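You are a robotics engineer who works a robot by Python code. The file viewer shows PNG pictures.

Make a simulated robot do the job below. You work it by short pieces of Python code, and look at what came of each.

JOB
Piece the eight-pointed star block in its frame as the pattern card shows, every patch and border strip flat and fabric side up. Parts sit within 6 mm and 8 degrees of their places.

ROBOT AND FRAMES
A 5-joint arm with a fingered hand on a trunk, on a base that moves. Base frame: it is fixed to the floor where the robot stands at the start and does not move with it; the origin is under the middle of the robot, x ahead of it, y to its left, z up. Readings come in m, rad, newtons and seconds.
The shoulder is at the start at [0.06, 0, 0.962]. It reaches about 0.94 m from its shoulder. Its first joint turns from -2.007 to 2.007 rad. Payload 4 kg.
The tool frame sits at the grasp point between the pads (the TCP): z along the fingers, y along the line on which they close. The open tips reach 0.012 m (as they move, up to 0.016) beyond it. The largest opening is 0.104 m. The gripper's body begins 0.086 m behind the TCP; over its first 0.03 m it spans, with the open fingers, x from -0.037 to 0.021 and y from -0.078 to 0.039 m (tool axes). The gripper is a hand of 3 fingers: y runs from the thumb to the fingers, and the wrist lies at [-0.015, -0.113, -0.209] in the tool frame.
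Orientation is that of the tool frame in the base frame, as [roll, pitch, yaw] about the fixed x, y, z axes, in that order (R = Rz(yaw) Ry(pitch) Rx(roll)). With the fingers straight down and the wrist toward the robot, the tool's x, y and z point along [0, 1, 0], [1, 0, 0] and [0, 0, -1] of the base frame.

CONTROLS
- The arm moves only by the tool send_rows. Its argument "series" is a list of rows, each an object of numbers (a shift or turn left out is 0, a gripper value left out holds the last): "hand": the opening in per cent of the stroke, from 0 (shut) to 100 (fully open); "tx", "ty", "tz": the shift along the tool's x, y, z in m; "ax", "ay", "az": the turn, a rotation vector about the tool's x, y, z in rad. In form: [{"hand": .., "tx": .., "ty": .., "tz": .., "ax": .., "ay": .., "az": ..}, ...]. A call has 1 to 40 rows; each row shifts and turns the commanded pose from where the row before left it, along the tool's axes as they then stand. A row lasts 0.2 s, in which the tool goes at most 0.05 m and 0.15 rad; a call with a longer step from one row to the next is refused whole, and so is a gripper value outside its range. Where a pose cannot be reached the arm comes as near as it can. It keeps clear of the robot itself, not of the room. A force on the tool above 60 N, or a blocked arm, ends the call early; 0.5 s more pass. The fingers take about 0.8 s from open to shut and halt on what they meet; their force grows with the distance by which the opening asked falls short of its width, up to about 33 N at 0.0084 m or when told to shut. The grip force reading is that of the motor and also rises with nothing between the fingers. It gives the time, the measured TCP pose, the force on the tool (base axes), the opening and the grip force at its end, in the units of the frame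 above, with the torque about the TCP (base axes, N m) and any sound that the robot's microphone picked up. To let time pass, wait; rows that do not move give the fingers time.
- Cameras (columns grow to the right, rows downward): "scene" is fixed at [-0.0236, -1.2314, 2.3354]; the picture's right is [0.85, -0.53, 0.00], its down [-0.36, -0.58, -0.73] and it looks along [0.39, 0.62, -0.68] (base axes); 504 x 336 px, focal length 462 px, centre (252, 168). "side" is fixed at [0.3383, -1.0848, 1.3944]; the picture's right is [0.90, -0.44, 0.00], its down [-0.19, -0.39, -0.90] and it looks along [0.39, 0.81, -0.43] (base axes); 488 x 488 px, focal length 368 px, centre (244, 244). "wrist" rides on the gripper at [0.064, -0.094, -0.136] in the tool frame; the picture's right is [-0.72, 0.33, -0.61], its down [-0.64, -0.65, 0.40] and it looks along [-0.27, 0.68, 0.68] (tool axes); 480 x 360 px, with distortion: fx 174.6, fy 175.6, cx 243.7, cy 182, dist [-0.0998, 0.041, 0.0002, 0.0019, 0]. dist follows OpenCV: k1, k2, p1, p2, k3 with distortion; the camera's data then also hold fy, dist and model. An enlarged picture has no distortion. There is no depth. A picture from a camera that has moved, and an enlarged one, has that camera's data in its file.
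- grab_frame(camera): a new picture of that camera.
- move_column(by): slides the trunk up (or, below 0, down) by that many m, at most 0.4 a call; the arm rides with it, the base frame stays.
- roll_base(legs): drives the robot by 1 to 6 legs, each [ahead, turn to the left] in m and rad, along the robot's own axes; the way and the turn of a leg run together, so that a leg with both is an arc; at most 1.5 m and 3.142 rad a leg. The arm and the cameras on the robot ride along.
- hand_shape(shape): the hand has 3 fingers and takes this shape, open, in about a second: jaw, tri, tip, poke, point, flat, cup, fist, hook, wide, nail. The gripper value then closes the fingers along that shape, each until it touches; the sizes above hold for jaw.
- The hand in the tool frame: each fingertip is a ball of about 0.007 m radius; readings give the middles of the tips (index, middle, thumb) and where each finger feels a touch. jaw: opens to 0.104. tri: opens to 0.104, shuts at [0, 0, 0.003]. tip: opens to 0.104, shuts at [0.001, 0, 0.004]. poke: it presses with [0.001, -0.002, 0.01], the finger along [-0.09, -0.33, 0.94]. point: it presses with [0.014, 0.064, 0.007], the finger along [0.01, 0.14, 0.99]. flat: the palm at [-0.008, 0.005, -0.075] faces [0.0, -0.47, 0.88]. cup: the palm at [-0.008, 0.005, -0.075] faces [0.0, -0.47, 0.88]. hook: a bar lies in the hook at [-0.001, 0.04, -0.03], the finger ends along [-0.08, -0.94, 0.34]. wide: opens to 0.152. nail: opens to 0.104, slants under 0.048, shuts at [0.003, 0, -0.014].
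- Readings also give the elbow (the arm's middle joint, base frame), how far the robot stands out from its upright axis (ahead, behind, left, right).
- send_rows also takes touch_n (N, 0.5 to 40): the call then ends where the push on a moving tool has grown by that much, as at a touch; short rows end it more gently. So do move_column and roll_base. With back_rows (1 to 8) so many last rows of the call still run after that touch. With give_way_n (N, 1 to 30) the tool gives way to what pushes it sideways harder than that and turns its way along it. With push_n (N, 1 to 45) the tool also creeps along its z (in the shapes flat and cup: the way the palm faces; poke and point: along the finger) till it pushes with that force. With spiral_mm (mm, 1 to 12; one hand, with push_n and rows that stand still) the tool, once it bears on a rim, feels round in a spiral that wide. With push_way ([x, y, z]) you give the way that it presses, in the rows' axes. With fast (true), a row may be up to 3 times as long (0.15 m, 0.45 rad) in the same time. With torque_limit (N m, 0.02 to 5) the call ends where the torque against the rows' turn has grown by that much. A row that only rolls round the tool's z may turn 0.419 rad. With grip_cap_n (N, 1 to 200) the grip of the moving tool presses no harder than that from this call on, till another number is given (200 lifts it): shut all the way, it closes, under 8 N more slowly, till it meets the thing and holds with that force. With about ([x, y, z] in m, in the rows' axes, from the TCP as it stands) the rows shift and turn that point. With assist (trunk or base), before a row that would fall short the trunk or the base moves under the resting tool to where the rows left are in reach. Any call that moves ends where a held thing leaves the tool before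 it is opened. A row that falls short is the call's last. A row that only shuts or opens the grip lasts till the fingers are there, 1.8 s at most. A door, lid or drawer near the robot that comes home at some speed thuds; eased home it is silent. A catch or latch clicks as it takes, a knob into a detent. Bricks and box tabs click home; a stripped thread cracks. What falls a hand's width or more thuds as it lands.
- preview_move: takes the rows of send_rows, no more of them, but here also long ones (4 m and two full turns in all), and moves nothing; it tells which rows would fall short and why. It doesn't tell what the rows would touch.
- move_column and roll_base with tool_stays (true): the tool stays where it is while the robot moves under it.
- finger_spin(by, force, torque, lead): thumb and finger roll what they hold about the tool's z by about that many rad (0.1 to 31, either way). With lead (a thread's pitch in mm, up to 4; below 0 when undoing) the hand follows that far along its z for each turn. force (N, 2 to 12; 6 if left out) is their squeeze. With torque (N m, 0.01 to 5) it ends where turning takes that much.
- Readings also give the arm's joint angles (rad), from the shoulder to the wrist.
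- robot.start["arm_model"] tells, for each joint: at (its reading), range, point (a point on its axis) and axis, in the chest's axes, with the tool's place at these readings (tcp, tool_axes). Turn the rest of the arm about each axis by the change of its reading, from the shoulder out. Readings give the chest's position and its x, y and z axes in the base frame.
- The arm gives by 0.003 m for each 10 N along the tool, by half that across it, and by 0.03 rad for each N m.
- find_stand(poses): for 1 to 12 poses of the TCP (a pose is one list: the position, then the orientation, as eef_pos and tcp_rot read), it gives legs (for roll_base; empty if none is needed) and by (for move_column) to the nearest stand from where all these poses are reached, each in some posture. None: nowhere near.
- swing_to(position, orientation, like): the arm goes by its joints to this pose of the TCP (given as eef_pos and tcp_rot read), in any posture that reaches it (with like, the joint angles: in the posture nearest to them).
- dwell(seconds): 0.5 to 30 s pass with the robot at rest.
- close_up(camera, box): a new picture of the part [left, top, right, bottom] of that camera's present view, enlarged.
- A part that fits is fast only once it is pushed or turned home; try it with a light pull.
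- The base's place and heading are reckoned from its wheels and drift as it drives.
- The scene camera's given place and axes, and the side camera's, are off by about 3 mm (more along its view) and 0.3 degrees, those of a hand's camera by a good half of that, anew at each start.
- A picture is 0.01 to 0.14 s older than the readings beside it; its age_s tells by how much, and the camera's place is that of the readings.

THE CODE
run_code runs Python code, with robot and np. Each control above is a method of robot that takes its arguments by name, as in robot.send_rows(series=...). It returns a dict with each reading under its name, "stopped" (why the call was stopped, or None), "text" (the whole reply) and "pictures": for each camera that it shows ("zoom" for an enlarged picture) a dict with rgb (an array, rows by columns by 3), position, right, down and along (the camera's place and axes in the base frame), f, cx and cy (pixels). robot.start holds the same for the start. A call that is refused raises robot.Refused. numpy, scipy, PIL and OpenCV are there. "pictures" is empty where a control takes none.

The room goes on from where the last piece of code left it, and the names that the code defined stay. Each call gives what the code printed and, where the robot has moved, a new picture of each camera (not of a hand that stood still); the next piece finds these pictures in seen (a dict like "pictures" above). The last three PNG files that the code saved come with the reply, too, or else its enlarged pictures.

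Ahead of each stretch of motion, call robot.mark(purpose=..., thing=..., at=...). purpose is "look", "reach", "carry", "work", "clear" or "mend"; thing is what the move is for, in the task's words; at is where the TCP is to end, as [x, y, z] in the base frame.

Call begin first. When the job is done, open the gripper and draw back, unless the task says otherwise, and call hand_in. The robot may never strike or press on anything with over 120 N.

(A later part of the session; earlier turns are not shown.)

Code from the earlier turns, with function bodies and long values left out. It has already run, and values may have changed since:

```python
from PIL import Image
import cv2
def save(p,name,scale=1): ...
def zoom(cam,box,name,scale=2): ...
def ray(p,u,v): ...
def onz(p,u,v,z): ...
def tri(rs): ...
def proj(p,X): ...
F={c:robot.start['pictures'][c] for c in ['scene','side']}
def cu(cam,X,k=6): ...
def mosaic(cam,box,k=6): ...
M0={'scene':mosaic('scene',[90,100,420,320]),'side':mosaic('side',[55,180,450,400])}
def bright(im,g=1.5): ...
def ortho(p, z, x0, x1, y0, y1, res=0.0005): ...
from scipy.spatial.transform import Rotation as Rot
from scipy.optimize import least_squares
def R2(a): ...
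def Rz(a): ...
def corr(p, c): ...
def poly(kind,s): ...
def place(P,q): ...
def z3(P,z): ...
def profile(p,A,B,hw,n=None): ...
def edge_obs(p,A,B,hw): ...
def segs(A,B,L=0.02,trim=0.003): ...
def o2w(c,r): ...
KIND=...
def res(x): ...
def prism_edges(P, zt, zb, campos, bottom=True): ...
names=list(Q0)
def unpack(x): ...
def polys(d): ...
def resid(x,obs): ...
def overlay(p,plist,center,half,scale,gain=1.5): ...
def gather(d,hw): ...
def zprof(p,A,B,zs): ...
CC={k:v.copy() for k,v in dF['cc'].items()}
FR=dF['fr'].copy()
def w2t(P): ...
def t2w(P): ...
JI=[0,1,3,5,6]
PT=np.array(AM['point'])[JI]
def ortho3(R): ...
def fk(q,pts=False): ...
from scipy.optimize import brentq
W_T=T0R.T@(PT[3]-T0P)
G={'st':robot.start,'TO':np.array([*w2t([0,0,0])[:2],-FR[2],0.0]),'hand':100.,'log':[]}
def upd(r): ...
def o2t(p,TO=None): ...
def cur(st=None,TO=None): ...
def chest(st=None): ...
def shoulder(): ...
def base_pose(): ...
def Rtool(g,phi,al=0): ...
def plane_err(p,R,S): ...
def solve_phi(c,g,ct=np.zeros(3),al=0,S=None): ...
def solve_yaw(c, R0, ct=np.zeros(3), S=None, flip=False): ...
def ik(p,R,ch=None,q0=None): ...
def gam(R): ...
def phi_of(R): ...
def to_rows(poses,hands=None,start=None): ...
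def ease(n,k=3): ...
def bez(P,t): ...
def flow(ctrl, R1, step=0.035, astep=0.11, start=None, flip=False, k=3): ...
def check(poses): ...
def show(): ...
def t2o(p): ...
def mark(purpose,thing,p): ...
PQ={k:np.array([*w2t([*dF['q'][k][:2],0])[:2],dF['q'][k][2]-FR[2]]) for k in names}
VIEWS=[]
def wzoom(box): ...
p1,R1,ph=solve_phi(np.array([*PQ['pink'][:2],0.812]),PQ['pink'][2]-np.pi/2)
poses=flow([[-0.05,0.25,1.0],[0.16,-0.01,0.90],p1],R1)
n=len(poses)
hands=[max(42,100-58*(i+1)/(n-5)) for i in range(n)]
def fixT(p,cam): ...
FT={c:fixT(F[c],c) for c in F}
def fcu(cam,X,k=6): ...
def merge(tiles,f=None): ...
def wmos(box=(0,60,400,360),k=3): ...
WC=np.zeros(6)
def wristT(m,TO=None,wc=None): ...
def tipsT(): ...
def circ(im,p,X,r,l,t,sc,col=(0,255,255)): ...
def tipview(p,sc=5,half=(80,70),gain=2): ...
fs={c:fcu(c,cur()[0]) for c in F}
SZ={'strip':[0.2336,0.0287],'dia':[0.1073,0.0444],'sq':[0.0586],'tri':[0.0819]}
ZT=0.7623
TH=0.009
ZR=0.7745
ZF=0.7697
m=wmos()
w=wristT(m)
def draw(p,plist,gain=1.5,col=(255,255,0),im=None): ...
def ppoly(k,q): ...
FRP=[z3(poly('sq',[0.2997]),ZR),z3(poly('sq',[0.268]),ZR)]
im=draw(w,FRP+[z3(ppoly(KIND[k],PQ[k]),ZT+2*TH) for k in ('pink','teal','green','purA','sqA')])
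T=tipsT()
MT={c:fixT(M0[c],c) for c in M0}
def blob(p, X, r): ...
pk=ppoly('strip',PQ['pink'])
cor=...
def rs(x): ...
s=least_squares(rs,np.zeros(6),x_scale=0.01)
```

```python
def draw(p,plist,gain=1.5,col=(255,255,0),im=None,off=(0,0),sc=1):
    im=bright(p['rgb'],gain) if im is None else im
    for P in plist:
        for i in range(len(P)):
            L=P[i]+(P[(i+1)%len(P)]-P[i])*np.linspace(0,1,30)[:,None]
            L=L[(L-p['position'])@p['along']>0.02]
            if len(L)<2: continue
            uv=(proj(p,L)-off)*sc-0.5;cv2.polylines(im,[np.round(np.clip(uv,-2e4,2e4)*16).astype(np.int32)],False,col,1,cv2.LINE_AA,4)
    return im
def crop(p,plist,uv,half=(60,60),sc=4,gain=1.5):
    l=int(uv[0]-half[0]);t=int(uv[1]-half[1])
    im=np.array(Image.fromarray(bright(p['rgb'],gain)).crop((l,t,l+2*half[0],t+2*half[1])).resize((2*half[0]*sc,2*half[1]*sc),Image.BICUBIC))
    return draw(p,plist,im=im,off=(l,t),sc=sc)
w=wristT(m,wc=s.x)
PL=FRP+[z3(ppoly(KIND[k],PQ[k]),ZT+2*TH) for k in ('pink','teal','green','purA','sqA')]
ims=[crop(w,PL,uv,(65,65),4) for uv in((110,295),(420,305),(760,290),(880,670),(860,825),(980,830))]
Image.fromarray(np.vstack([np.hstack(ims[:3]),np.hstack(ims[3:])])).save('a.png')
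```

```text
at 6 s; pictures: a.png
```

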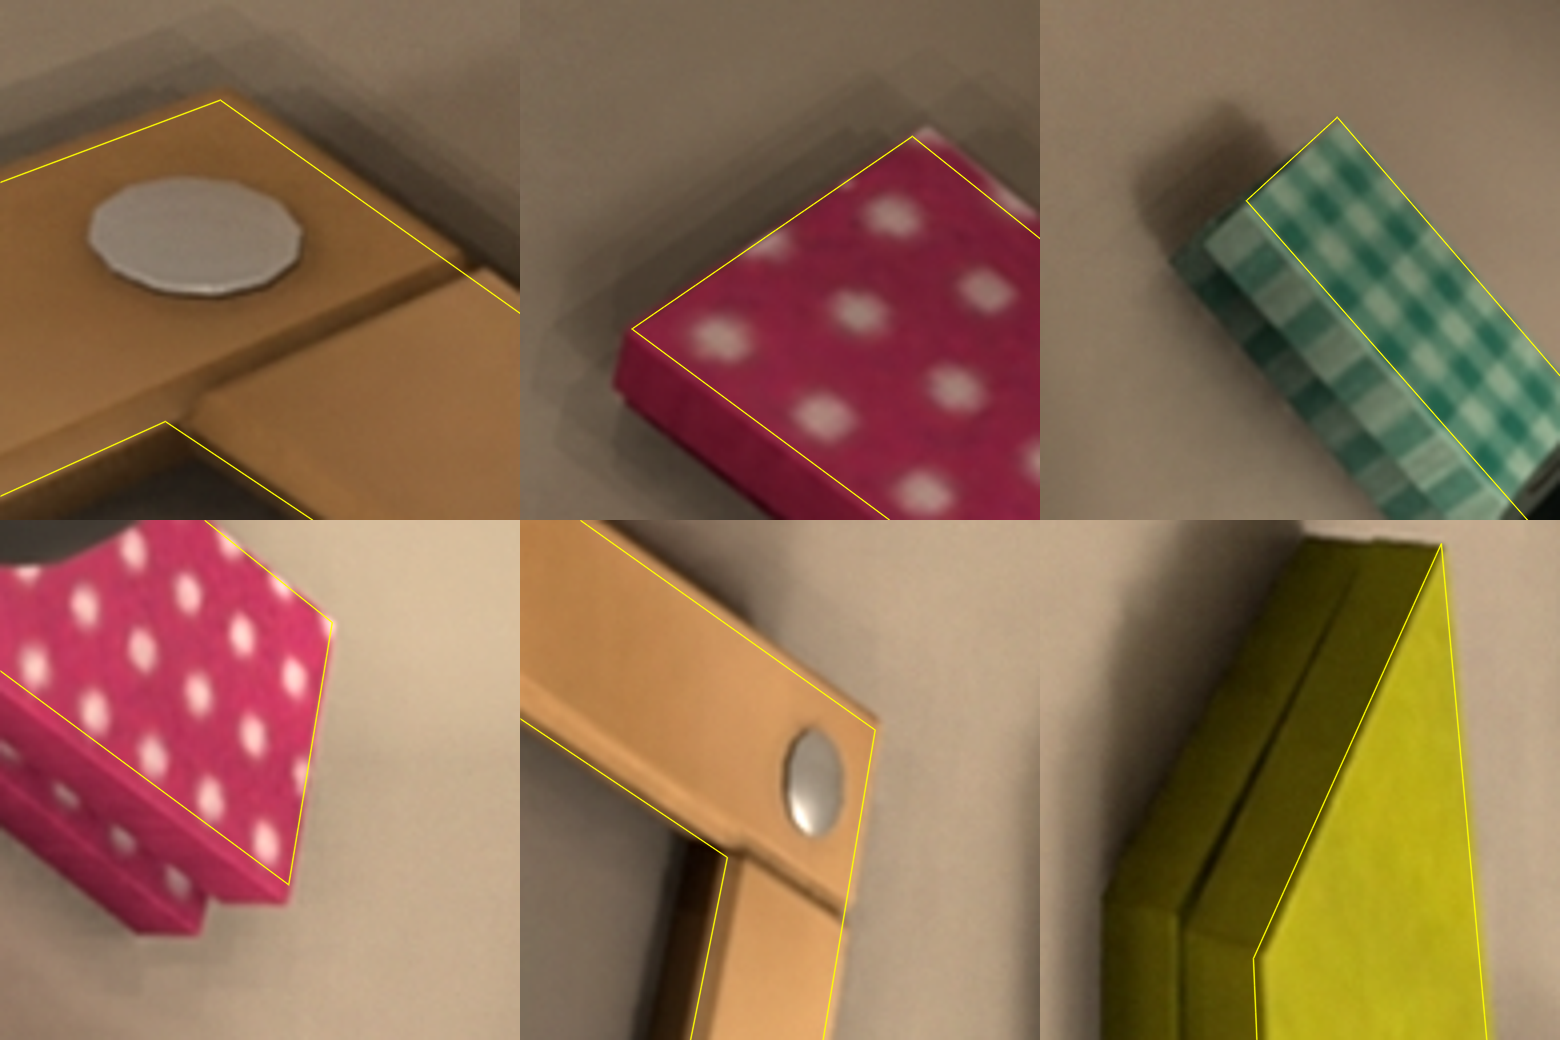

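```python
sh=np.array([0.0004,0.0006]);FR[:2]+=R2(FR[2])@sh
G['TO'][:2]-=sh
for k in PQ: PQ[k][:2]-=sh
FT={c:fixT(F[c],c) for c in F};MT={c:fixT(M0[c],c) for c in M0}
FI=0.2678;FO=0.2998
FRP=[z3(poly('sq',[FO]),ZR),z3(poly('sq',[FI]),ZR)]
SC={}
for k in names:
    SC[k+'1']={'kind':KIND[k],'x':np.array([PQ[k][0],PQ[k][1],ZT+1.5*TH,0,0,PQ[k][2]]),'ok':True}
    SC[k+'2']={'kind':KIND[k],'x':np.array([PQ[k][0],PQ[k][1],ZT+0.5*TH,0,0,PQ[k][2]]),'ok':False}
def oR(x): return Rz(x[5])@Rot.from_rotvec([x[3],x[4],0]).as_matrix()
def o3(o,x=None,top=True):
    x=o['x'] if x is None else x
    return z3(poly(o['kind'],SZ[o['kind']]),TH/2 if top else -TH/2)@oR(x).T+x[:3]
def halfsp(T,B):
    n=np.cross(T[1]-T[0],T[2]-T[1]);n/=np.linalg.norm(n);N=[n,-n];d=[n@T[0],-n@B[0]]
    for i in range(len(T)):
        e=np.cross(T[(i+1)%len(T)]-T[i],n);e/=np.linalg.norm(e);N.append(e);d.append(e@T[i])
    return np.array(N),np.array(d)
def boxsp(u0,u1,v0,v1,z0,z1):
    P=np.array([[u1,v1],[u0,v1],[u0,v0],[u1,v0]]);return halfsp(z3(P,z1),z3(P,z0))
STATIC=[boxsp(FI/2,FO/2,-FO/2,FO/2,ZT,ZR-0.0005),boxsp(-FO/2,-FI/2,-FO/2,FO/2,ZT,ZR-0.0005),boxsp(-FO/2,FO/2,FI/2,FO/2,ZT,ZR-0.0005),boxsp(-FO/2,FO/2,-FO/2,-FI/2,ZT,ZR-0.0005),
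        boxsp(0.06,0.245,-0.85,-0.477,ZT,0.80),boxsp(0.07,0.235,-0.838,-0.49,ZT,0.822),boxsp(0.12,0.19,-0.82,-0.515,0.82,1.01),boxsp(0.065,0.155,-0.395,-0.262,ZT,0.785),boxsp(-0.155,0.0,0.156,0.33,ZT,0.772)]
def hit(P,C,sp,m=0.0):
    N,d=sp;d=d+m;Dv=C-P;den=Dv@N.T;num=d-P@N.T
    with np.errstate(divide='ignore',invalid='ignore'): t=num/den
    t0=np.where(den<0,t,-np.inf).max(1);t1=np.where(den>0,t,np.inf).min(1)
    return (np.maximum(t0,0)<np.minimum(t1,1))&~((abs(den)<1e-12)&(num<0)).any(1)
def capsules(st=None,TO=None,arm=True):
    st=st or G['st'];p,R=cur(st,TO);ix,md,th=np.array(st['fingertips'])
    b=np.array([-0.003,-0.035,-0.095]);t1=th+[0,-0.008,-0.019];t2=np.array([-0.001,0.55*th[1]-0.028,-0.05])
    i1=ix+[0,0.007,-0.016];i2=np.array([0.003,0.6*ix[1]+0.026,-0.04]);i3=np.array([0.005,0.025,-0.085])
    C=[(th,t1,0.0105),(t1,t2,0.0125),(t2,b,0.021),(ix,i1,0.009),(i1,i2,0.011),(i2,i3,0.013),(np.array([-0.005,0.005,-0.09]),np.array([-0.013,-0.05,-0.13]),0.034),(np.array([-0.015,-0.06,-0.138]),W_T,0.047)]
    if md[2]<-0.02: C+=[(md,np.array([-0.01,0.01,-0.032]),0.011),(np.array([-0.01,0.01,-0.032]),np.array([-0.012,0.038,-0.04]),0.012),(np.array([-0.012,0.038,-0.04]),np.array([-0.014,0.025,-0.085]),0.013)]
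    else: C+=[(md,np.array([-0.016,0.6*md[1]+0.026,-0.04]),0.011),(np.array([-0.016,0.6*md[1]+0.026,-0.04]),np.array([-0.016,0.025,-0.085]),0.013)]
    C=[(R@a+p,R@b+p,r) for a,b,r in C]
    if arm:
        e=o2t(st['elbow'],TO);cp=o2t(st['chest position'],TO);cR=Rz((G['TO'] if TO is None else TO)[2])@np.array(st['chest axes']).T
        C+=[(R@W_T+p,e,0.06),(e,cp+cR@PT[1],0.065),(cp+cR@[-0.16,0,-0.6],cp+cR@[-0.16,0,0.35],0.13),(cp+cR@[-0.12,0,0.4],cp+cR@[-0.05,0,0.68],0.13),(cp+cR@[0.04,0,-0.14],cp+cR@[0.04,0,-0.13],0.17),(R@[0.064,-0.094,-0.136]+p,R@[0,-0.065,-0.14]+p,0.022)]
    return C
def hitcap(P,C,caps):
    out=np.zeros(len(P),bool);Dv=C-P;Dv=Dv/np.linalg.norm(Dv,axis=1)[:,None]
    for a,b,r in caps:
        for t in np.linspace(0,1,int(np.linalg.norm(b-a)/r*2)+2):
            c=a+(b-a)*t-P;s=np.maximum((c*Dv).sum(1),0)
            out|=(np.linalg.norm(c-s[:,None]*Dv,axis=1)<r)&(s<np.linalg.norm(C-P,axis=1))
    return out
def frame_edges(C):
    E=[]
    for i in range(4):
        n=np.array([*R2(i*np.pi/2)@[1,0],0]);t=np.array([-n[1],n[0],0]);up=np.array([0,0,1.]);b=0.001
        for half,sg,zb in((FO/2,1,ZT),(FI/2,-1,ZF)):
            no=n*sg;v=C-(n*half+up*ZR);v=v-t*(v@t);v/=np.linalg.norm(v);f=no@v;L=half-0.004 if sg<0 else half-0.018
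            if f<-0.1:
                mm=no*v[2]-up*f;c=n*half-no*b+up*(ZR-b)+b*mm;E.append((c-t*L,c+t*L,1.0))
            elif f>0.3:
                c=n*half+up*zb;E.append((c-t*L,c+t*L,0.4))
    return E
def gather2(p,SCn,use,hw,caps,frame=True,seg=0.014,minc=2.0):
    C=p['position'];sps={k:halfsp(o3(o),o3(o,top=False)) for k,o in SCn.items()};cand=[]
    for k in use:
        o=SCn[k];Pl=poly(o['kind'],SZ[o['kind']]);Ro=oR(o['x']);N=sps[k][0]
        for i in range(len(Pl)):
            a,b=Pl[i],Pl[(i+1)%len(Pl)];mid=Ro@[*(a+b)/2,0]+o['x'][:3];v=C-mid;v/=np.linalg.norm(v);f=N[2+i]@v
            for z,wgt in((TH/2,1.0 if f<0 else 0.6),(-TH/2,0.7)):
                if z<0 and f<0.15: continue
                if z>0 and 0<f<0.15: continue
                A=np.array([*a,z]);B=np.array([*b,z])
                for t0,t1 in segs(A,B,seg*(1.6 if o['kind']=='strip' else 1),0.003):
                    la,lb=A+(B-A)*t0,A+(B-A)*t1;cand.append((k,la,lb,Ro@la+o['x'][:3],Ro@lb+o['x'][:3],wgt))
    if frame:
        for A,B,wgt in frame_edges(C):
            for t0,t1 in segs(A,B,0.03,0.001): la,lb=A+(B-A)*t0,A+(B-A)*t1;cand.append((None,la,lb,la,lb,wgt))
    if not cand: return []
    P=np.array([[c[3],(c[3]+c[4])/2,c[4]] for c in cand]).reshape(-1,3);own=np.repeat([str(c[0]) for c in cand],3)
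    bad=hitcap(P,C,caps)|((P-C)@p['along']<0.03)
    for k,sp in sps.items(): bad|=hit(P+[0,0,0.0003],C,sp,-0.0001)&(own!=k)
    for j,sp in enumerate(STATIC): bad|=hit(P+[0,0,0.0003],C,sp,0)&((own!='None')|(j>3))
    bad=bad.reshape(-1,3).any(1);obs=[]
    for c,bd in zip(cand,bad):
        if bd: continue
        dist=((c[3]+c[4])/2-C)@p['along'];h=max(1.2,hw*p['f']/dist)
        e=edge_obs(p,c[3],c[4],min(h,25))
        if e is not None and e[2]>minc: obs.append((c[0],(c[1]+c[2])/2,e[0],e[1],c[5]*min(1,e[2]/6)))
    return obs
def fit(pics,free={},use=None,fTO=None,fWC=None,hws=(0.002,0.001,0.0007),frame=True,verbose=True,apply=True):
    # free: name -> sigma(6, 0 = fixed); fTO: sigma of (u,v,yaw,z) about the TCP; fWC: sigma(6)
    global WC
    SCn={k:dict(o,x=o['x'].copy()) for k,o in SC.items()};use=[k for k in SC if SC[k]['ok'] or k in free] if use is None else use
    idx=[(k,j,sg[j]) for k,sg in free.items() for j in range(6) if sg[j]>0]
    if fTO is not None: idx+=[('TO',j,fTO[j]) for j in range(4) if fTO[j]>0]
    if fWC is not None: idx+=[('WC',j,fWC[j]) for j in range(6) if fWC[j]>0]
    sig=np.array([i[2] for i in idx]);x=np.zeros(len(idx));pc=cur()[0][:2];TO0=G['TO'].copy()
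    def state(x):
        xs={k:SC[k]['x'].copy() for k in free};dt=np.zeros(4);wc=WC.copy()
        for (k,j,sg),v in zip(idx,x):
            if k=='TO': dt[j]=v*sg
            elif k=='WC': wc[j]+=v*sg
            else: xs[k][j]+=v*sg
        TO=TO0.copy();TO[:2]=R2(dt[2])@(TO0[:2]-pc)+pc+dt[:2];TO[2]+=dt[2];TO[3]+=dt[3]
        return xs,TO,wc,dt
    def cams(TO,wc): return [wristT(p,TO,wc) if p['cam']=='wrist' else p for p in pics]
    for hw in hws:
        xs,TO,wc,dt=state(x)
        for k in xs: SCn[k]['x']=xs[k]
        O=[]
        for p in cams(TO,wc):
            wr=p['cam']=='wrist'
            ob=gather2(p,SCn,use if wr else [k for k in use if k in free],hw,capsules(p.get('st'),TO,arm=not wr),frame=frame and wr)
            ks=np.array([str(o[0]) for o in ob])
            O.append((ks,*[np.array([o[j] for o in ob]) for j in(1,2,3,4)]) if ob else None)
        def rs(x):
            xs,TO,wc,dt=state(x);r=[]
            for p,o in zip(cams(TO,wc),O):
                if o is None: continue
                ks,L,mm,nr,wg=o;Wp=L.copy()
                for k in set(ks)-{'None'}:
                    xx=xs.get(k,SCn[k]['x']);Wp[ks==k]=L[ks==k]@oR(xx).T+xx[:3]
                dist=(Wp-p['position'])@p['along'];sg=np.hypot(0.35,0.0002*p['f']/dist)
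                e=((proj(p,Wp)-mm)*nr).sum(1)/sg;sc=max(1.5,hw/0.0007);r.append(wg*np.sign(e)*sc*np.sqrt(np.log1p((e/sc)**2)))
            return np.concatenate(r+[x])
        s=least_squares(rs,x,max_nfev=20);x=s.x
    xs,TO,wc,dt=state(x);cov=np.sqrt(np.diag(np.linalg.inv(s.jac.T@s.jac)))*sig
    if verbose:
        print('obs',[0 if o is None else len(o[0]) for o in O],'med res %.2f'%np.median(abs(s.fun[:len(s.fun)-len(x)])))
        un=np.array([1e3,1e3,1e3,57.3,57.3,57.3])
        for k in free:
            sd=np.zeros(6)
            for (kk,j,_),c in zip(idx,cov):
                if kk==k: sd[j]=c
            print('  ',k,np.round(xs[k]*un,2),'moved',np.round((xs[k]-SC[k]['x'])*un,2),'sd',np.round(sd*un,2))
        if fTO is not None: print('   dTO',np.round(dt*[1e3,1e3,57.3,1e3],2))
        if fWC is not None: print('   WC',np.round(wc*un[::-1],2))
    if apply:
        for k in xs: SC[k]['x']=xs[k];SC[k]['ok']=True
        G['TO']=TO;WC=wc
    return xs,TO,wc
def allp(keys=None): return FRP+[o3(SC[k]) for k in (keys or SC) if SC[k]['ok']]
pk=o3(SC['pink1']);gk=o3(SC['green1']);tk=o3(SC['teal1'])
cor=[([0.1419,0.1419,ZR+0.0005],(94,288.5)),([0.1419,-0.1419,ZR+0.0005],(868.8,825.5)),(pk[0],(383,322)),(pk[3],(456.3,271.8)),(pk[2],(898.7,630.8)),(pk[1],(887.8,696)),(gk[0],(1015.8,771.3)),(gk[1],(970,874.3)),(tk[3],(769.3,255.5)),(tk[0],(745.8,275.3))]
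s=least_squares(rs,np.zeros(6),x_scale=0.01);print(np.rad2deg(s.x[:3]),s.x[3:],s.fun);WC=s.x.copy()
fit([m],fWC=[0.005]*3+[0.003]*3,hws=(0.001,0.0007))
w=wristT(m);im=draw(w,allp())
for a,b,r in capsules(arm=False):
    for t in np.linspace(0,1,5):
        if (a+(b-a)*t-w['position'])@w['along']>0.03: circ(im,w,a+(b-a)*t,r,0,0,1)
Image.fromarray(im).save('a.png')
```

```text
[-0.0841  0.1263  0.0534] [-0.0016 -0.0054 -0.003 ] [-0.3776 -0.1882 -0.874   0.5182  1.7873 -0.9379 -1.6334  1.5271  0.0384 -0.4241  0.4881 -0.1183  0.1715 -0.5837 -0.0408  0.2069 -0.1688 -0.4195  0.87
  0.4119 -0.1467  0.2204  0.0932 -0.3159 -1.0872 -0.6074]
obs [40] med res 0.36
   WC [-0.16 -0.17  0.15 -0.21 -5.57 -1.64]
at 6 s; pictures: a.png
```

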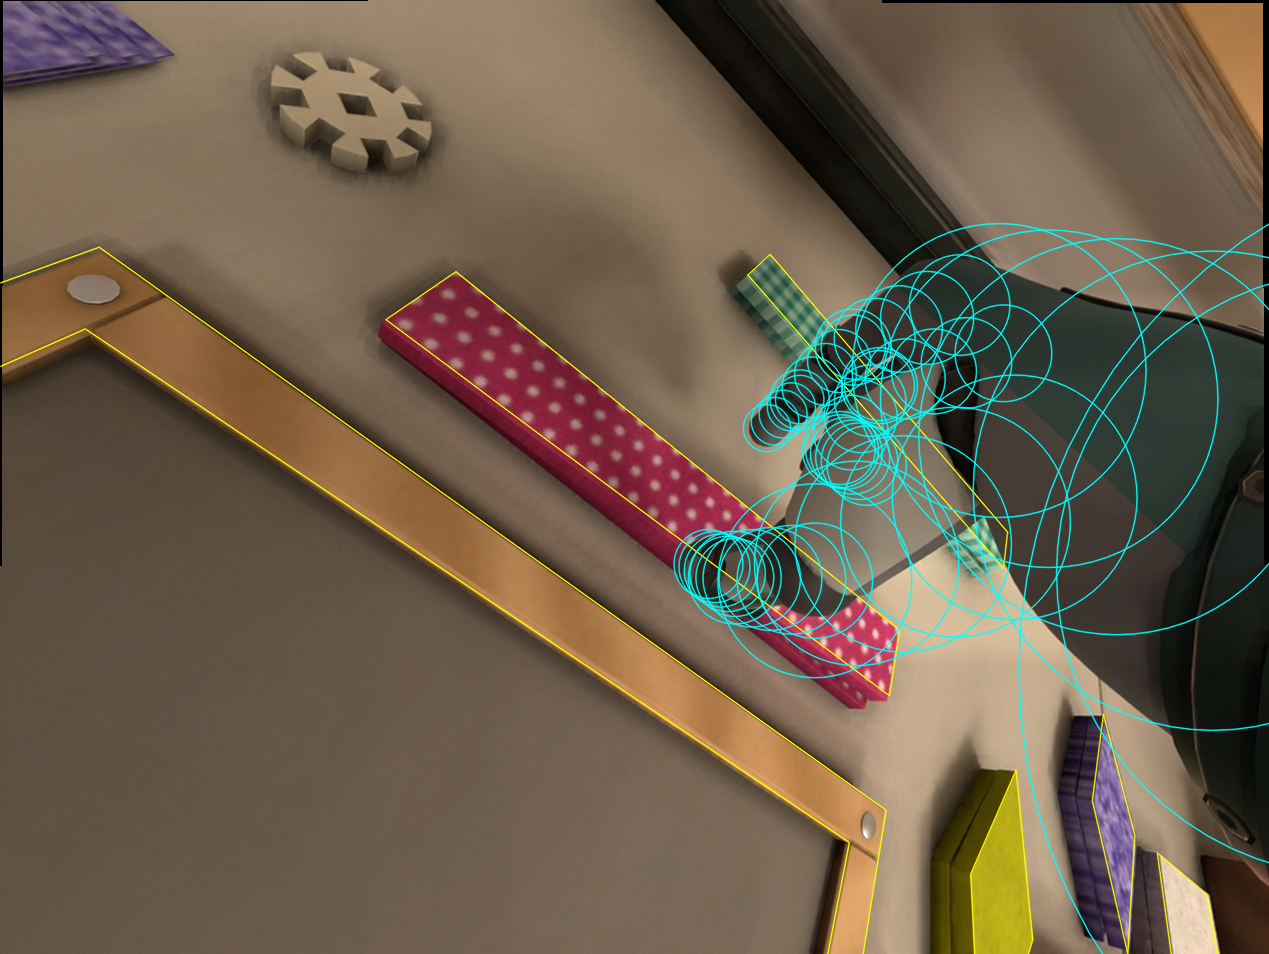

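```python
G['TO'][3]=0.0004
RI,RTB=0.007,0.0079
def pinch_ct(st=None):
    ix,md,th=np.array((st or G['st'])['fingertips']);return np.array([(ix[0]+th[0])/2,((ix[1]-RI)+(th[1]+RTB))/2,(ix[2]+th[2])/2])
def line(p1,R1,n,k=2,start=None):
    p0,R0=start or cur();rv=Rot.from_matrix(R0.T@R1).as_rotvec()
    return [(p0+(p1-p0)*f,R0@Rot.from_rotvec(rv*f).as_matrix()) for f in ease(n,k)]
def go(poses,hands=None,extra=[],**kw):
    rows=to_rows(poses,hands)+list(extra)
    upd(robot.send_rows(series=rows,**kw));show()
    if poses and G['st']['stopped'] is None:
        p,R=cur();print('   err mm',np.round((p-poses[-1][0])*1e3,2),'deg',np.round(np.rad2deg(Rot.from_matrix(R@poses[-1][1].T).as_rotvec()),2))
ct=pinch_ct();print(ct)
x=SC['pink1']['x']
p1,R1,ph=solve_phi(np.array([x[0],x[1],ZT+TH+0.0070]),x[5]-np.pi/2,ct)
print(p1,np.rad2deg(ph))
mark('reach','pink border strip',p1)
go(line(p1,R1,4))
fs={c:fcu(c,cur()[0]) for c in F}
Image.fromarray(np.hstack([tipview(fs[c]) for c in F])).save('a.png')
```

```text
[-0.0005  0.0003  0.0037]
[ 0.1958 -0.0169  0.7819] -0.5913369941474146
t 7.1 stop None p [ 0.1955 -0.0171  0.7796] gam 1.99 phi -0.69 al 0.09 F [1.0, 0.4, -0.5] gap 0.043 grip 0.0
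   tips [[-0.0002, 0.0291, 0.0041], [-0.0092, -0.0035, -0.0473], [-0.0008, -0.0294, 0.0032]] chest z 0.962 {}
   err mm [-0.32 -0.2  -2.34] deg [-0.1   0.09  0.17]
at 7 s; pictures: scene, wrist, side, a.png
```

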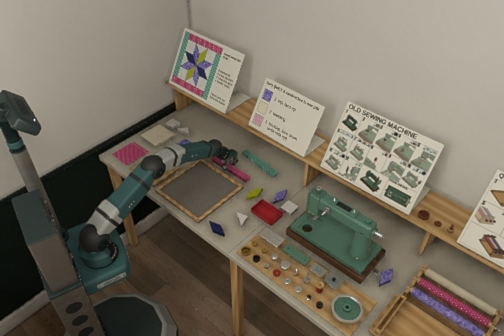

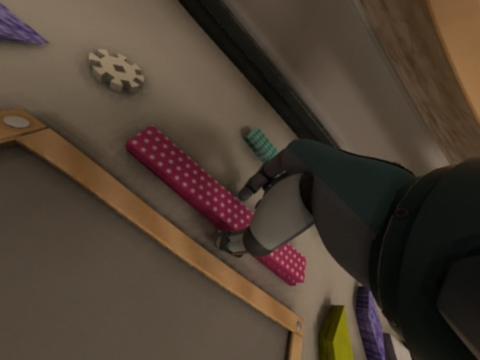

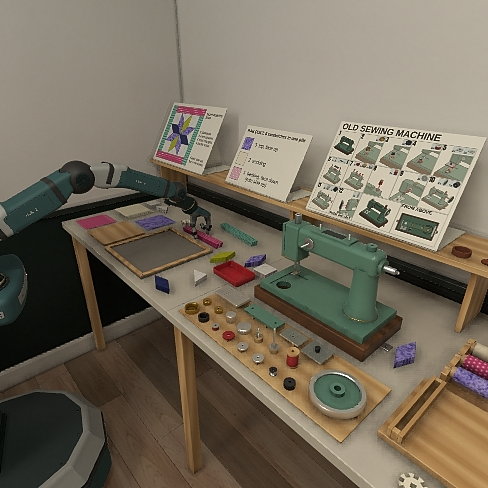

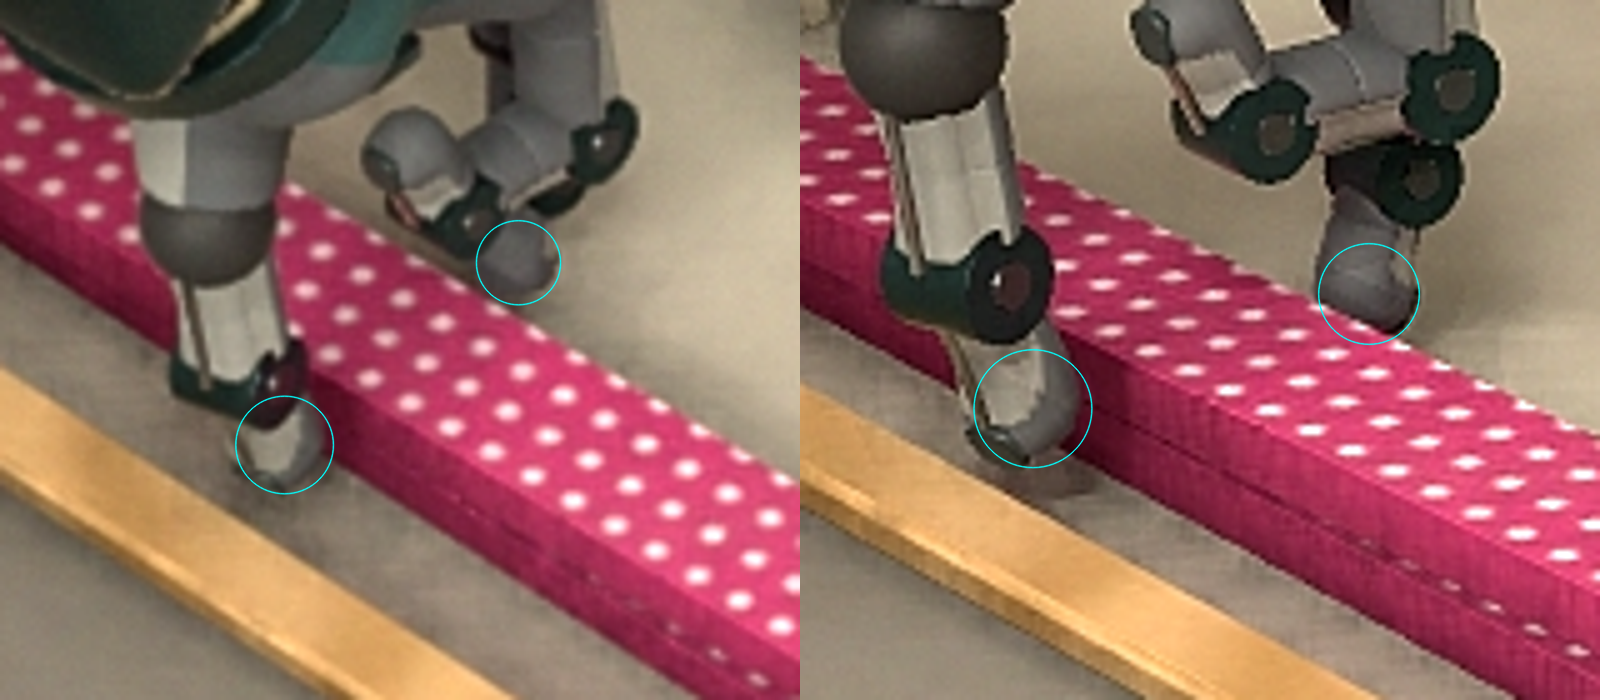

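```python
r=robot.grab_frame(camera='wrist');print({k:v for k,v in r.items() if k not in('pictures',)});print(r['pictures']['wrist']['position'],seen['wrist']['position'])
pw=r['pictures']['wrist'];p0w=robot.start['pictures']['wrist']
Rt=Rot.from_euler('xyz',robot.start['tcp_rot']).as_matrix();CAMT=Rt.T@(p0w['position']-robot.start['eef_pos']);print(CAMT)
Rt=Rot.from_euler('xyz',G['st']['tcp_rot']).as_matrix();print(Rt.T@(pw['position']-G['st']['eef_pos']))
m2=wmos();VIEWS.append(m2)
fit([m2],fTO=[0.002,0.002,0.005,0.003],apply=False)
fit([m],fTO=[0.002,0.002,0.005,0.003],apply=False)
for st in G['log']:
    q=np.array(st['joint angles'])[JI];print(st['eef_pos'],fk(q)[0]+st['chest position'])
```

```text
{'stopped': None, 'text': 'taken', 'taken': ''}
[0.6729 0.2688 0.9143] [0.6729 0.2688 0.9143]
[ 0.0642 -0.0948 -0.1347]
[ 0.0641 -0.0944 -0.1357]
obs [28] med res 0.34
   dTO [ 2.08  0.56 -0.02  0.15]
obs [39] med res 0.31
   dTO [-0.   0.  -0.  -0.4]
[0.2729, 0.5857, 1.0195] [0.2729 0.5859 1.0204]
[0.783, 0.2358, 0.8125] [0.7837 0.236  0.8128]
[0.7828, 0.2353, 0.7792] [0.7836 0.2361 0.7811]
at 7 s; pictures: 129_zoom.png, 130_zoom.png, 131_zoom.png
```

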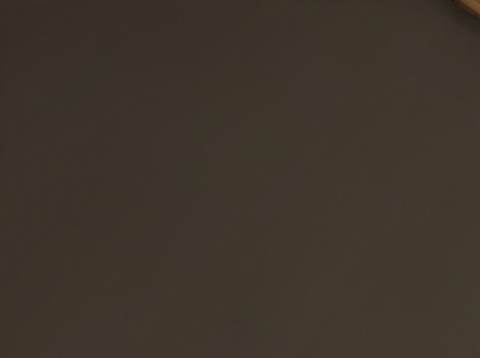

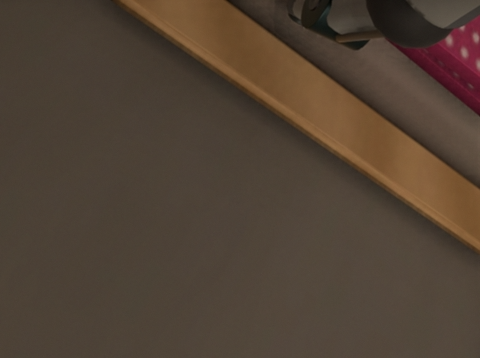

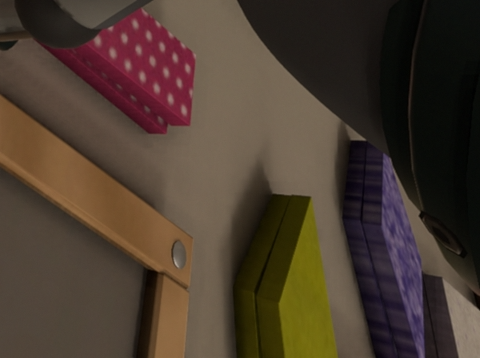

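```python
def camR(p): return ortho3(np.column_stack([p['right'],p['down'],p['along']]))
def setcam(p,pos,R):
    q=dict(p);q.update(position=pos,right=R[:,0],down=R[:,1],along=R[:,2]);return q
def fit(pics,free={},use=None,tool=None,stool=(0.0012,0.003),hws=(0.002,0.001,0.0007),frame=True,verbose=True,apply=True,held=None):
    # tool: prior (p,R) of the tool for the wrist picture; it is refined with sigma stool
    SCn={k:dict(o,x=o['x'].copy()) for k,o in SC.items()};use=[k for k in SC if SC[k]['ok'] or k in free] if use is None else use
    idx=[(k,j,sg[j]) for k,sg in free.items() for j in range(6) if sg[j]>0]
    hasw=any(p['cam']=='wrist' for p in pics);tool=tool or cur()
    st_=np.array([stool[0]]*3+[stool[1]]*3) if len(stool)==2 else np.array(stool)
    if hasw: idx+=[('TOOL',j,st_[j]) for j in range(6)]
    sig=np.array([i[2] for i in idx]);x=np.zeros(len(idx))
    def state(x):
        xs={k:SC[k]['x'].copy() for k in free};dt=np.zeros(6)
        for (k,j,sg),v in zip(idx,x):
            if k=='TOOL': dt[j]=v*sg
            else: xs[k][j]+=v*sg
        if held: xs[held][:3]+=dt[:3];xs[held][5]+=dt[5]
        return xs,(tool[0]+dt[:3],Rot.from_rotvec(dt[3:]).as_matrix()@tool[1]),dt
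    def cams(tl): return [setcam(p,tl[0]+tl[1]@MOUNT[0],tl[1]@MOUNT[1]) if p['cam']=='wrist' else p for p in pics]
    for hw in hws:
        xs,tl,dt=state(x)
        for k in xs: SCn[k]['x']=xs[k]
        O=[]
        for p in cams(tl):
            wr=p['cam']=='wrist'
            ob=gather2(p,SCn,use if wr else [k for k in use if k in free],hw,capsules(p.get('st'),None,arm=not wr,tool=tl),frame=frame and wr)
            ks=np.array([str(o[0]) for o in ob])
            O.append((ks,*[np.array([o[j] for o in ob]) for j in(1,2,3,4)]) if ob else None)
        def rs(x):
            xs,tl,dt=state(x);r=[]
            for p,o in zip(cams(tl),O):
                if o is None: continue
                ks,L,mm,nr,wg=o;Wp=L.copy()
                for k in set(ks)-{'None'}:
                    xx=xs.get(k,SCn[k]['x']);Wp[ks==k]=L[ks==k]@oR(xx).T+xx[:3]
                dist=(Wp-p['position'])@p['along'];sg=np.hypot(0.35,0.0002*p['f']/dist)
                e=((proj(p,Wp)-mm)*nr).sum(1)/sg;sc=max(1.5,hw/0.0007);r.append(wg*np.sign(e)*sc*np.sqrt(np.log1p((e/sc)**2)))
            return np.concatenate(r+[x])
        s=least_squares(rs,x,max_nfev=20);x=s.x
    xs,tl,dt=state(x);cov=np.sqrt(np.diag(np.linalg.inv(s.jac.T@s.jac)))*sig
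    un=np.array([1e3,1e3,1e3,57.3,57.3,57.3])
    def sdv(k):
        sd=np.zeros(6)
        for (kk,j,_),c in zip(idx,cov):
            if kk==k: sd[j]=c
        return np.round(sd*un,2)
    if verbose:
        print('obs',[0 if o is None else len(o[0]) for o in O],'med res %.2f'%np.median(abs(s.fun[:len(s.fun)-len(x)])))
        for k in free: print('  ',k,np.round(xs[k]*un,2),'moved',np.round((xs[k]-SC[k]['x'])*un,2),'sd',sdv(k),'n',[0 if o is None else int((o[0]==k).sum()) for o in O])
        if hasw: print('   tool',np.round(tl[0]*1e3,2),'moved',np.round(dt*un,2),'sd',sdv('TOOL'))
    if apply:
        for k in xs: SC[k]['x']=xs[k];SC[k]['ok']=True
    G['cams']=cams(tl);G['obs']=O
    return xs,tl
def capsules(st=None,TO=None,arm=True,tool=None):
    st=st or G['st'];p,R=tool or cur(st,TO);ix,md,th=np.array(st['fingertips'])
    b=np.array([0.0,-0.025,-0.088]);t1=th+[0,-0.008,-0.019];t2=np.array([0.001,0.55*th[1]-0.022,-0.052])
    i1=ix+[0,0.007,-0.016];i2=np.array([0.003,0.6*ix[1]+0.026,-0.04]);i3=np.array([0.005,0.025,-0.085])
    C=[(th,t1,0.0098),(t1,t2,0.0115),(t2,b,0.0155),(ix,i1,0.0085),(i1,i2,0.011),(i2,i3,0.013),(np.array([-0.005,0.005,-0.09]),np.array([-0.013,-0.05,-0.13]),0.03),(np.array([-0.015,-0.06,-0.138]),W_T,0.042)]
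    if md[2]<-0.02: C+=[(md,np.array([-0.01,0.01,-0.032]),0.011),(np.array([-0.01,0.01,-0.032]),np.array([-0.012,0.038,-0.04]),0.012),(np.array([-0.012,0.038,-0.04]),np.array([-0.014,0.025,-0.085]),0.013)]
    else: C+=[(md,np.array([-0.016,0.6*md[1]+0.026,-0.04]),0.011),(np.array([-0.016,0.6*md[1]+0.026,-0.04]),np.array([-0.016,0.025,-0.085]),0.013)]
    C=[(R@a+p,R@b+p,r) for a,b,r in C]
    if arm:
        e=o2t(st['elbow'],TO);cp=o2t(st['chest position'],TO);cR=Rz((G['TO'] if TO is None else TO)[2])@np.array(st['chest axes']).T
        C+=[(R@W_T+p,e,0.06),(e,cp+cR@PT[1],0.065),(cp+cR@[-0.16,0,-0.6],cp+cR@[-0.16,0,0.35],0.13),(cp+cR@[-0.12,0,0.4],cp+cR@[-0.05,0,0.68],0.13),(cp+cR@[0.04,0,-0.14],cp+cR@[0.04,0,-0.13],0.17),(R@[0.064,-0.094,-0.136]+p,R@[0,-0.065,-0.14]+p,0.022)]
    return C
w=wristT(m);pt,Rt=cur(m['st']);MOUNT=(Rt.T@(w['position']-pt),Rt.T@camR(w));print(MOUNT)
TL=[]
for mm_ in VIEWS:
    xs,tl=fit([mm_],tool=cur(mm_['st']),stool=(0.003,0.006));TL.append(tl)
print('actual shift',(TL[1][0]-TL[0][0])*1e3,'commanded',(p1-cur(m['st'])[0])*1e3)
```

```text
(array([ 0.064 , -0.098 , -0.1371]), array([[-0.7191, -0.639 , -0.2731],
       [ 0.3213, -0.6542,  0.6847],
       [-0.6162,  0.4046,  0.6758]]))
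obs [55] med res 0.46
   tool [195.76 -17.28 812.92] moved [-0.1  -0.58  0.02  0.25  0.13  0.07] sd [0.1  0.25 0.23 0.07 0.1  0.05]
obs [40] med res 0.42
   tool [195.77 -16.58 779.84] moved [ 0.25  0.55  0.24 -0.09 -0.14 -0.01] sd [0.15 0.27 0.25 0.12 0.11 0.07]
actual shift [  0.0153   0.6993 -33.084 ] commanded [ -0.0073  -0.2221 -30.9554]
at 7 s; pictures: none, as the robot has not moved
```

```python
upd(robot.send_rows(series=[{'tz':-0.002,'hand':36},{'hand':0}],grip_cap_n=5));show();print(G['st']['text'])
m3=wmos();VIEWS.append(m3)
fs={c:fcu(c,SC['pink1']['x'][:3],5) for c in F}
xs,tl=fit([m3]+list(fs.values()),free={'pink1':[0.002,0.002,0.001,0.03,0.01,0.02]},stool=(0.002,0.004))
Image.fromarray(draw(G['cams'][0],allp())).save('a.png')
fs2={c:fcu(c,cur()[0]) for c in F}
Image.fromarray(np.hstack([tipview(fs2[c]) for c in F])).save('b.png')
```

```text
t 8.7 stop None p [ 0.1961 -0.0163  0.7842] gam 1.99 phi -0.69 al 0.09 F [0.1, 1.1, -0.1] gap 0.0277 grip 4.8
   tips [[-0.0004, 0.0209, 0.0047], [-0.009, -0.0036, -0.0522], [0.0006, -0.0215, 0.0031]] chest z 0.962 {'touch': [[-0.0001, 0.0167, 0.0039], None, [-0.0002, -0.0152, 0.0029]]}
t: 8.7
eef_pos: [0.7831, 0.2362, 0.7838]
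tcp_rot: [-3.14, 0.012, 1.884]
force: [0.1, 1.1, -0.1]
wrist_torque: [0.0, -0.01, 0.03]
finger_gap: 0.0277
gripper_force: 4.8
shape: tip
fingertips: [[-0.0004, 0.0209, 0.0047], [-0.009, -0.0036, -0.0522], [0.0006, -0.0215, 0.0031]]
touch: [[-0.0001, 0.0167, 0.0039], -, [-0.0002, -0.0152, 0.0029]]
joint angles: [-0.297, 1.025, 0.0, 0.974, 0.0, 0.497, -0.019]
elbow: [0.3556, 0.0901, 1.1032]
joints allow a turn about the tool's z of: [0.0, 0.0]
trunk travel left (down, up): [-0.475, 0.515]
robot x, y, heading: [-0.0026, 0.0029, 0.004]
stands out: [0.83, 0.286, 0.326, 0.326]
chest position: [0.0004, -0.0002, 0.962]
chest axes: [[1.0, 0.0, 0.0], [0.0, 1.0, -0.0001], [0.0, 0.0001, 1.0]]
obs [39, 17, 21] med res 0.49
   pink1 [195.97 -16.87 775.9   -0.54  -0.03  90.86] moved [-0.19  0.58  0.1  -0.54 -0.03 -0.97] sd [0.21 0.33 0.22 0.55 0.14 0.15] n [15, 17, 21]
   tool [195.42 -16.75 783.79] moved [-0.64 -0.41 -0.41  0.21 -0.51  0.07] sd [0.15 0.31 0.31 0.13 0.13 0.07]
at 9 s; pictures: scene, wrist, side, a.png, b.png
```

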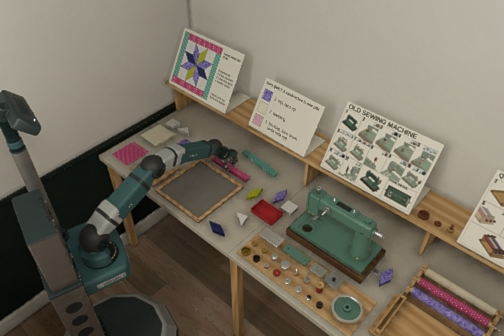

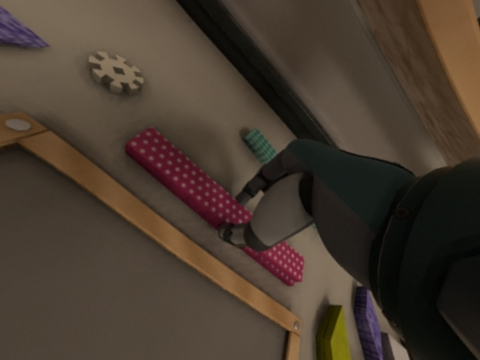

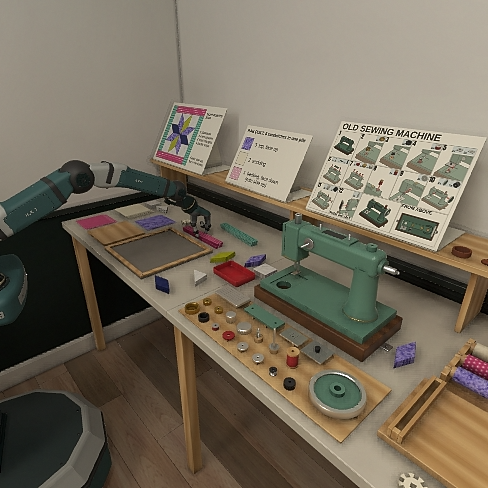

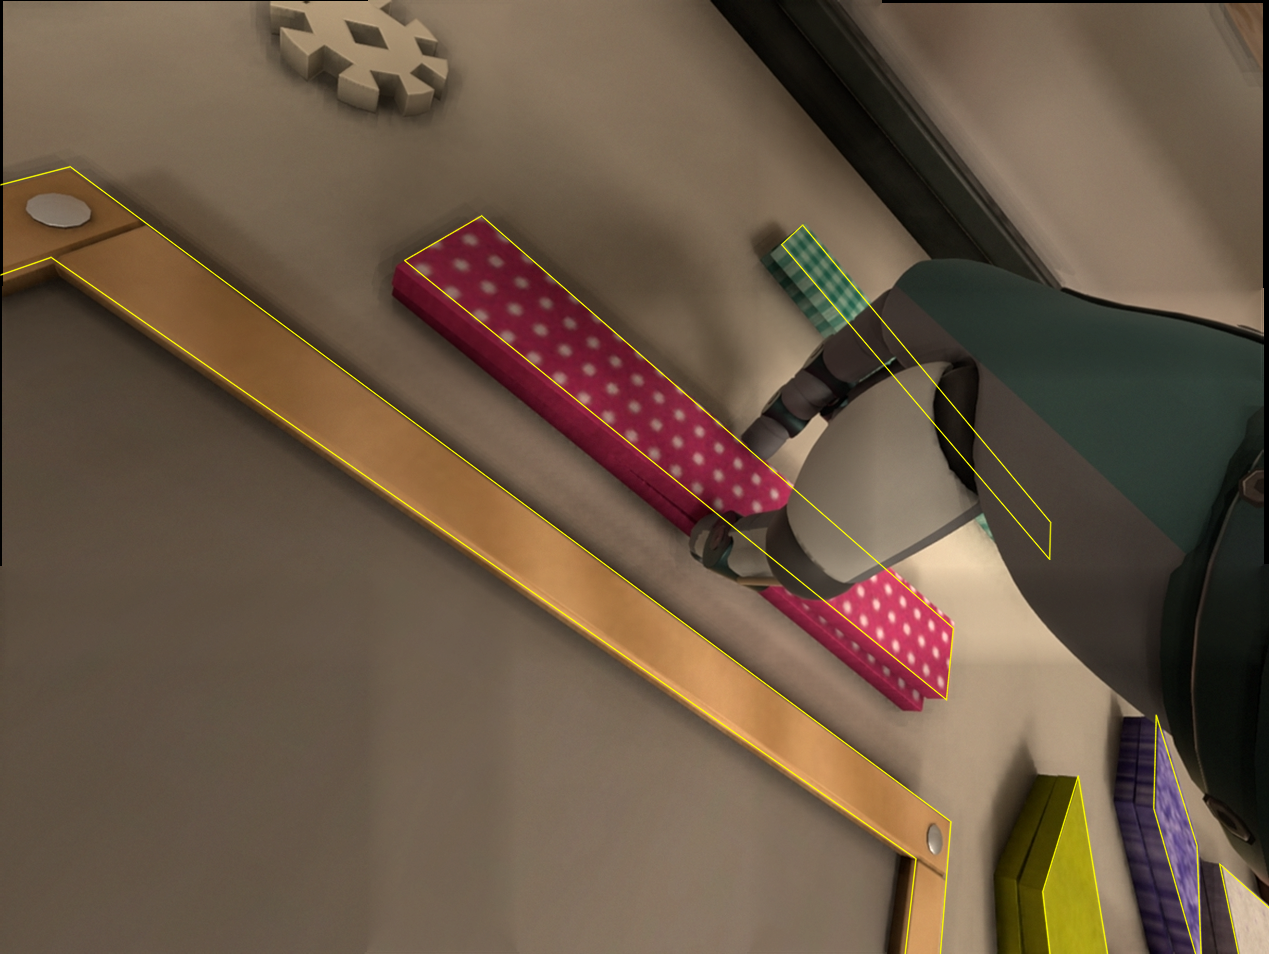

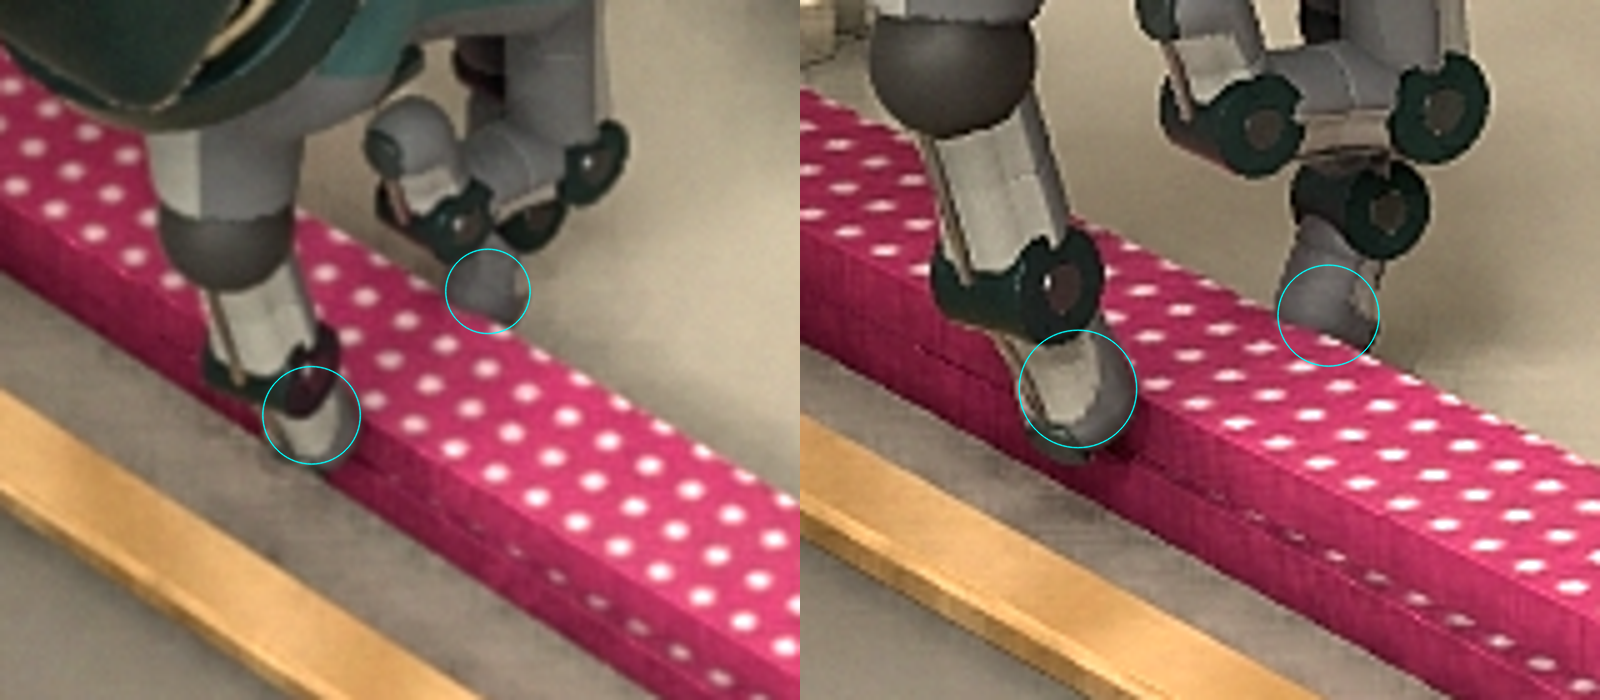

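```python
def tool(): return G.get('tool') or cur()
def set_hold(name,tl):
    x=SC[name]['x'];G['held']=name;G['inhand']=(tl[1].T@(x[:3]-tl[0]),tl[1].T@oR(x))
def x_from(c,R):
    yaw=np.arctan2(R[1,0]-R[0,1],R[0,0]+R[1,1]);rv=Rot.from_matrix(Rz(-yaw)@R).as_rotvec();return np.array([*c,rv[0],rv[1],yaw])
def move_held(tl):
    if G.get('held'):
        t,Rp=G['inhand'];SC[G['held']]['x']=x_from(tl[0]+tl[1]@t,tl[1]@Rp)
def place_pose(q,zc,S=None,dyaw=0):
    t,Rp=G['inhand'];S=shoulder() if S is None else S;ax=Rp.T@[0,1,0];ax[2]=0;ax/=np.linalg.norm(ax);c=np.array([q[0],q[1],zc])
    def T(dl):
        R=Rz(q[2]+dyaw)@Rot.from_rotvec(ax*dl).as_matrix()@Rp.T;return c-R@t,R
    dl=brentq(lambda dl:plane_err(*T(dl),S),-1.0,1.0);return (*T(dl),dl)
def on_manifold(tl,flip=False): return solve_yaw(tl[0],tl[1],flip=flip)
def go(poses,hands=None,extra=[],settle=0,start=None,**kw):
    start=start or G['start']
    rows=to_rows(poses,hands,start)+[{'tx':0.}]*settle+list(extra)
    upd(robot.send_rows(series=rows,**kw));G['tool']=None;show()
    if poses and G['st']['stopped'] is None:
        p,R=cur();print('   err mm',np.round((p-poses[-1][0])*1e3,2),'deg',np.round(np.rad2deg(Rot.from_matrix(R@poses[-1][1].T).as_rotvec()),2));G['aim']=poses[-1]
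    move_held(cur())
def begin_path(flip=False):
    G['start']=on_manifold(tool(),flip);return G['start']
G['tool']=tl;set_hold('pink1',tl)
E=1.02;L_=0.06;h_=L_*(1+np.sqrt(2)/2)
UB=FI/2-0.001-0.01435
TG={'pinkF':[UB,-0.015,np.pi/2],'pinkN':[-UB,0.015,np.pi/2],'tealL':[0.015,UB,0],'tealR':[-0.015,-UB,0]}
p1,R1,dl=place_pose(TG['pinkF'],ZR+0.0055+TH/2);print(p1,np.rad2deg(dl))
s0=begin_path();print(np.rad2deg(gam(s0[1])-gam(tl[1])))
poses=flow([s0[0]+[0,0,0.035],p1+[0,0,0.035],p1],R1,step=0.018,start=s0);check(poses)
mark('carry','pink border strip',p1)
go(poses,settle=2)
m=wmos();fs={c:fcu(c,SC['pink1']['x'][:3],5) for c in F}
SC['pink2']['ok']=False
xs,tl=fit([m]+list(fs.values()),free={'pink1':[0.002,0.002,0.002,0.03,0.03,0.02]},stool=(0.0012,0.003),held='pink1')
print('aim',p1*1e3)
Image.fromarray(draw(G['cams'][0],allp())).save('a.png')
Image.fromarray(np.hstack([cv2.resize(draw(G['cams'][i],allp())[:336],None,fx=1.6,fy=1.6) for i in(1,2)])).save('b.png')
```

```text
[ 0.1181 -0.0149  0.7924] 0.5598554781021703
-0.3637347742868978
n 8 bad [] q_end [-0.3006  0.7631  1.4419  0.2928  0.0011] wrist dist 0.571 0.645
t 11.1 stop None p [ 0.1208 -0.014   0.7935] gam 1.30 phi 0.06 al 0.44 F [-0.4, 0.3, 0.1] gap 0.0276 grip 4.7
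   tips [[-0.0004, 0.0209, 0.0047], [-0.0083, -0.0031, -0.0569], [0.0006, -0.0215, 0.0031]] chest z 0.962 {'touch': [[-0.0001, 0.0162, 0.0037], None, [-0.0005, -0.0152, 0.0031]]}
   err mm [2.74 0.98 1.1 ] deg [0.01 0.32 0.09]
obs [51, 17, 22] med res 0.89
   pink1 [121.85 -14.07 785.54  -2.53  -0.73  90.82] moved [ 0.61 -0.05 -0.06 -2.86 -0.16  0.72] sd [0.23 0.26 0.24 0.65 0.12 0.14] n [18, 17, 22]
   tool [121.64 -13.85 793.12] moved [ 0.83  0.12 -0.38 -0.   -0.25 -0.18] sd [0.22 0.27 0.16 0.1  0.05 0.08]
aim [118.0745 -14.9435 792.3996]
at 11 s; pictures: scene, wrist, side, a.png, b.png
```

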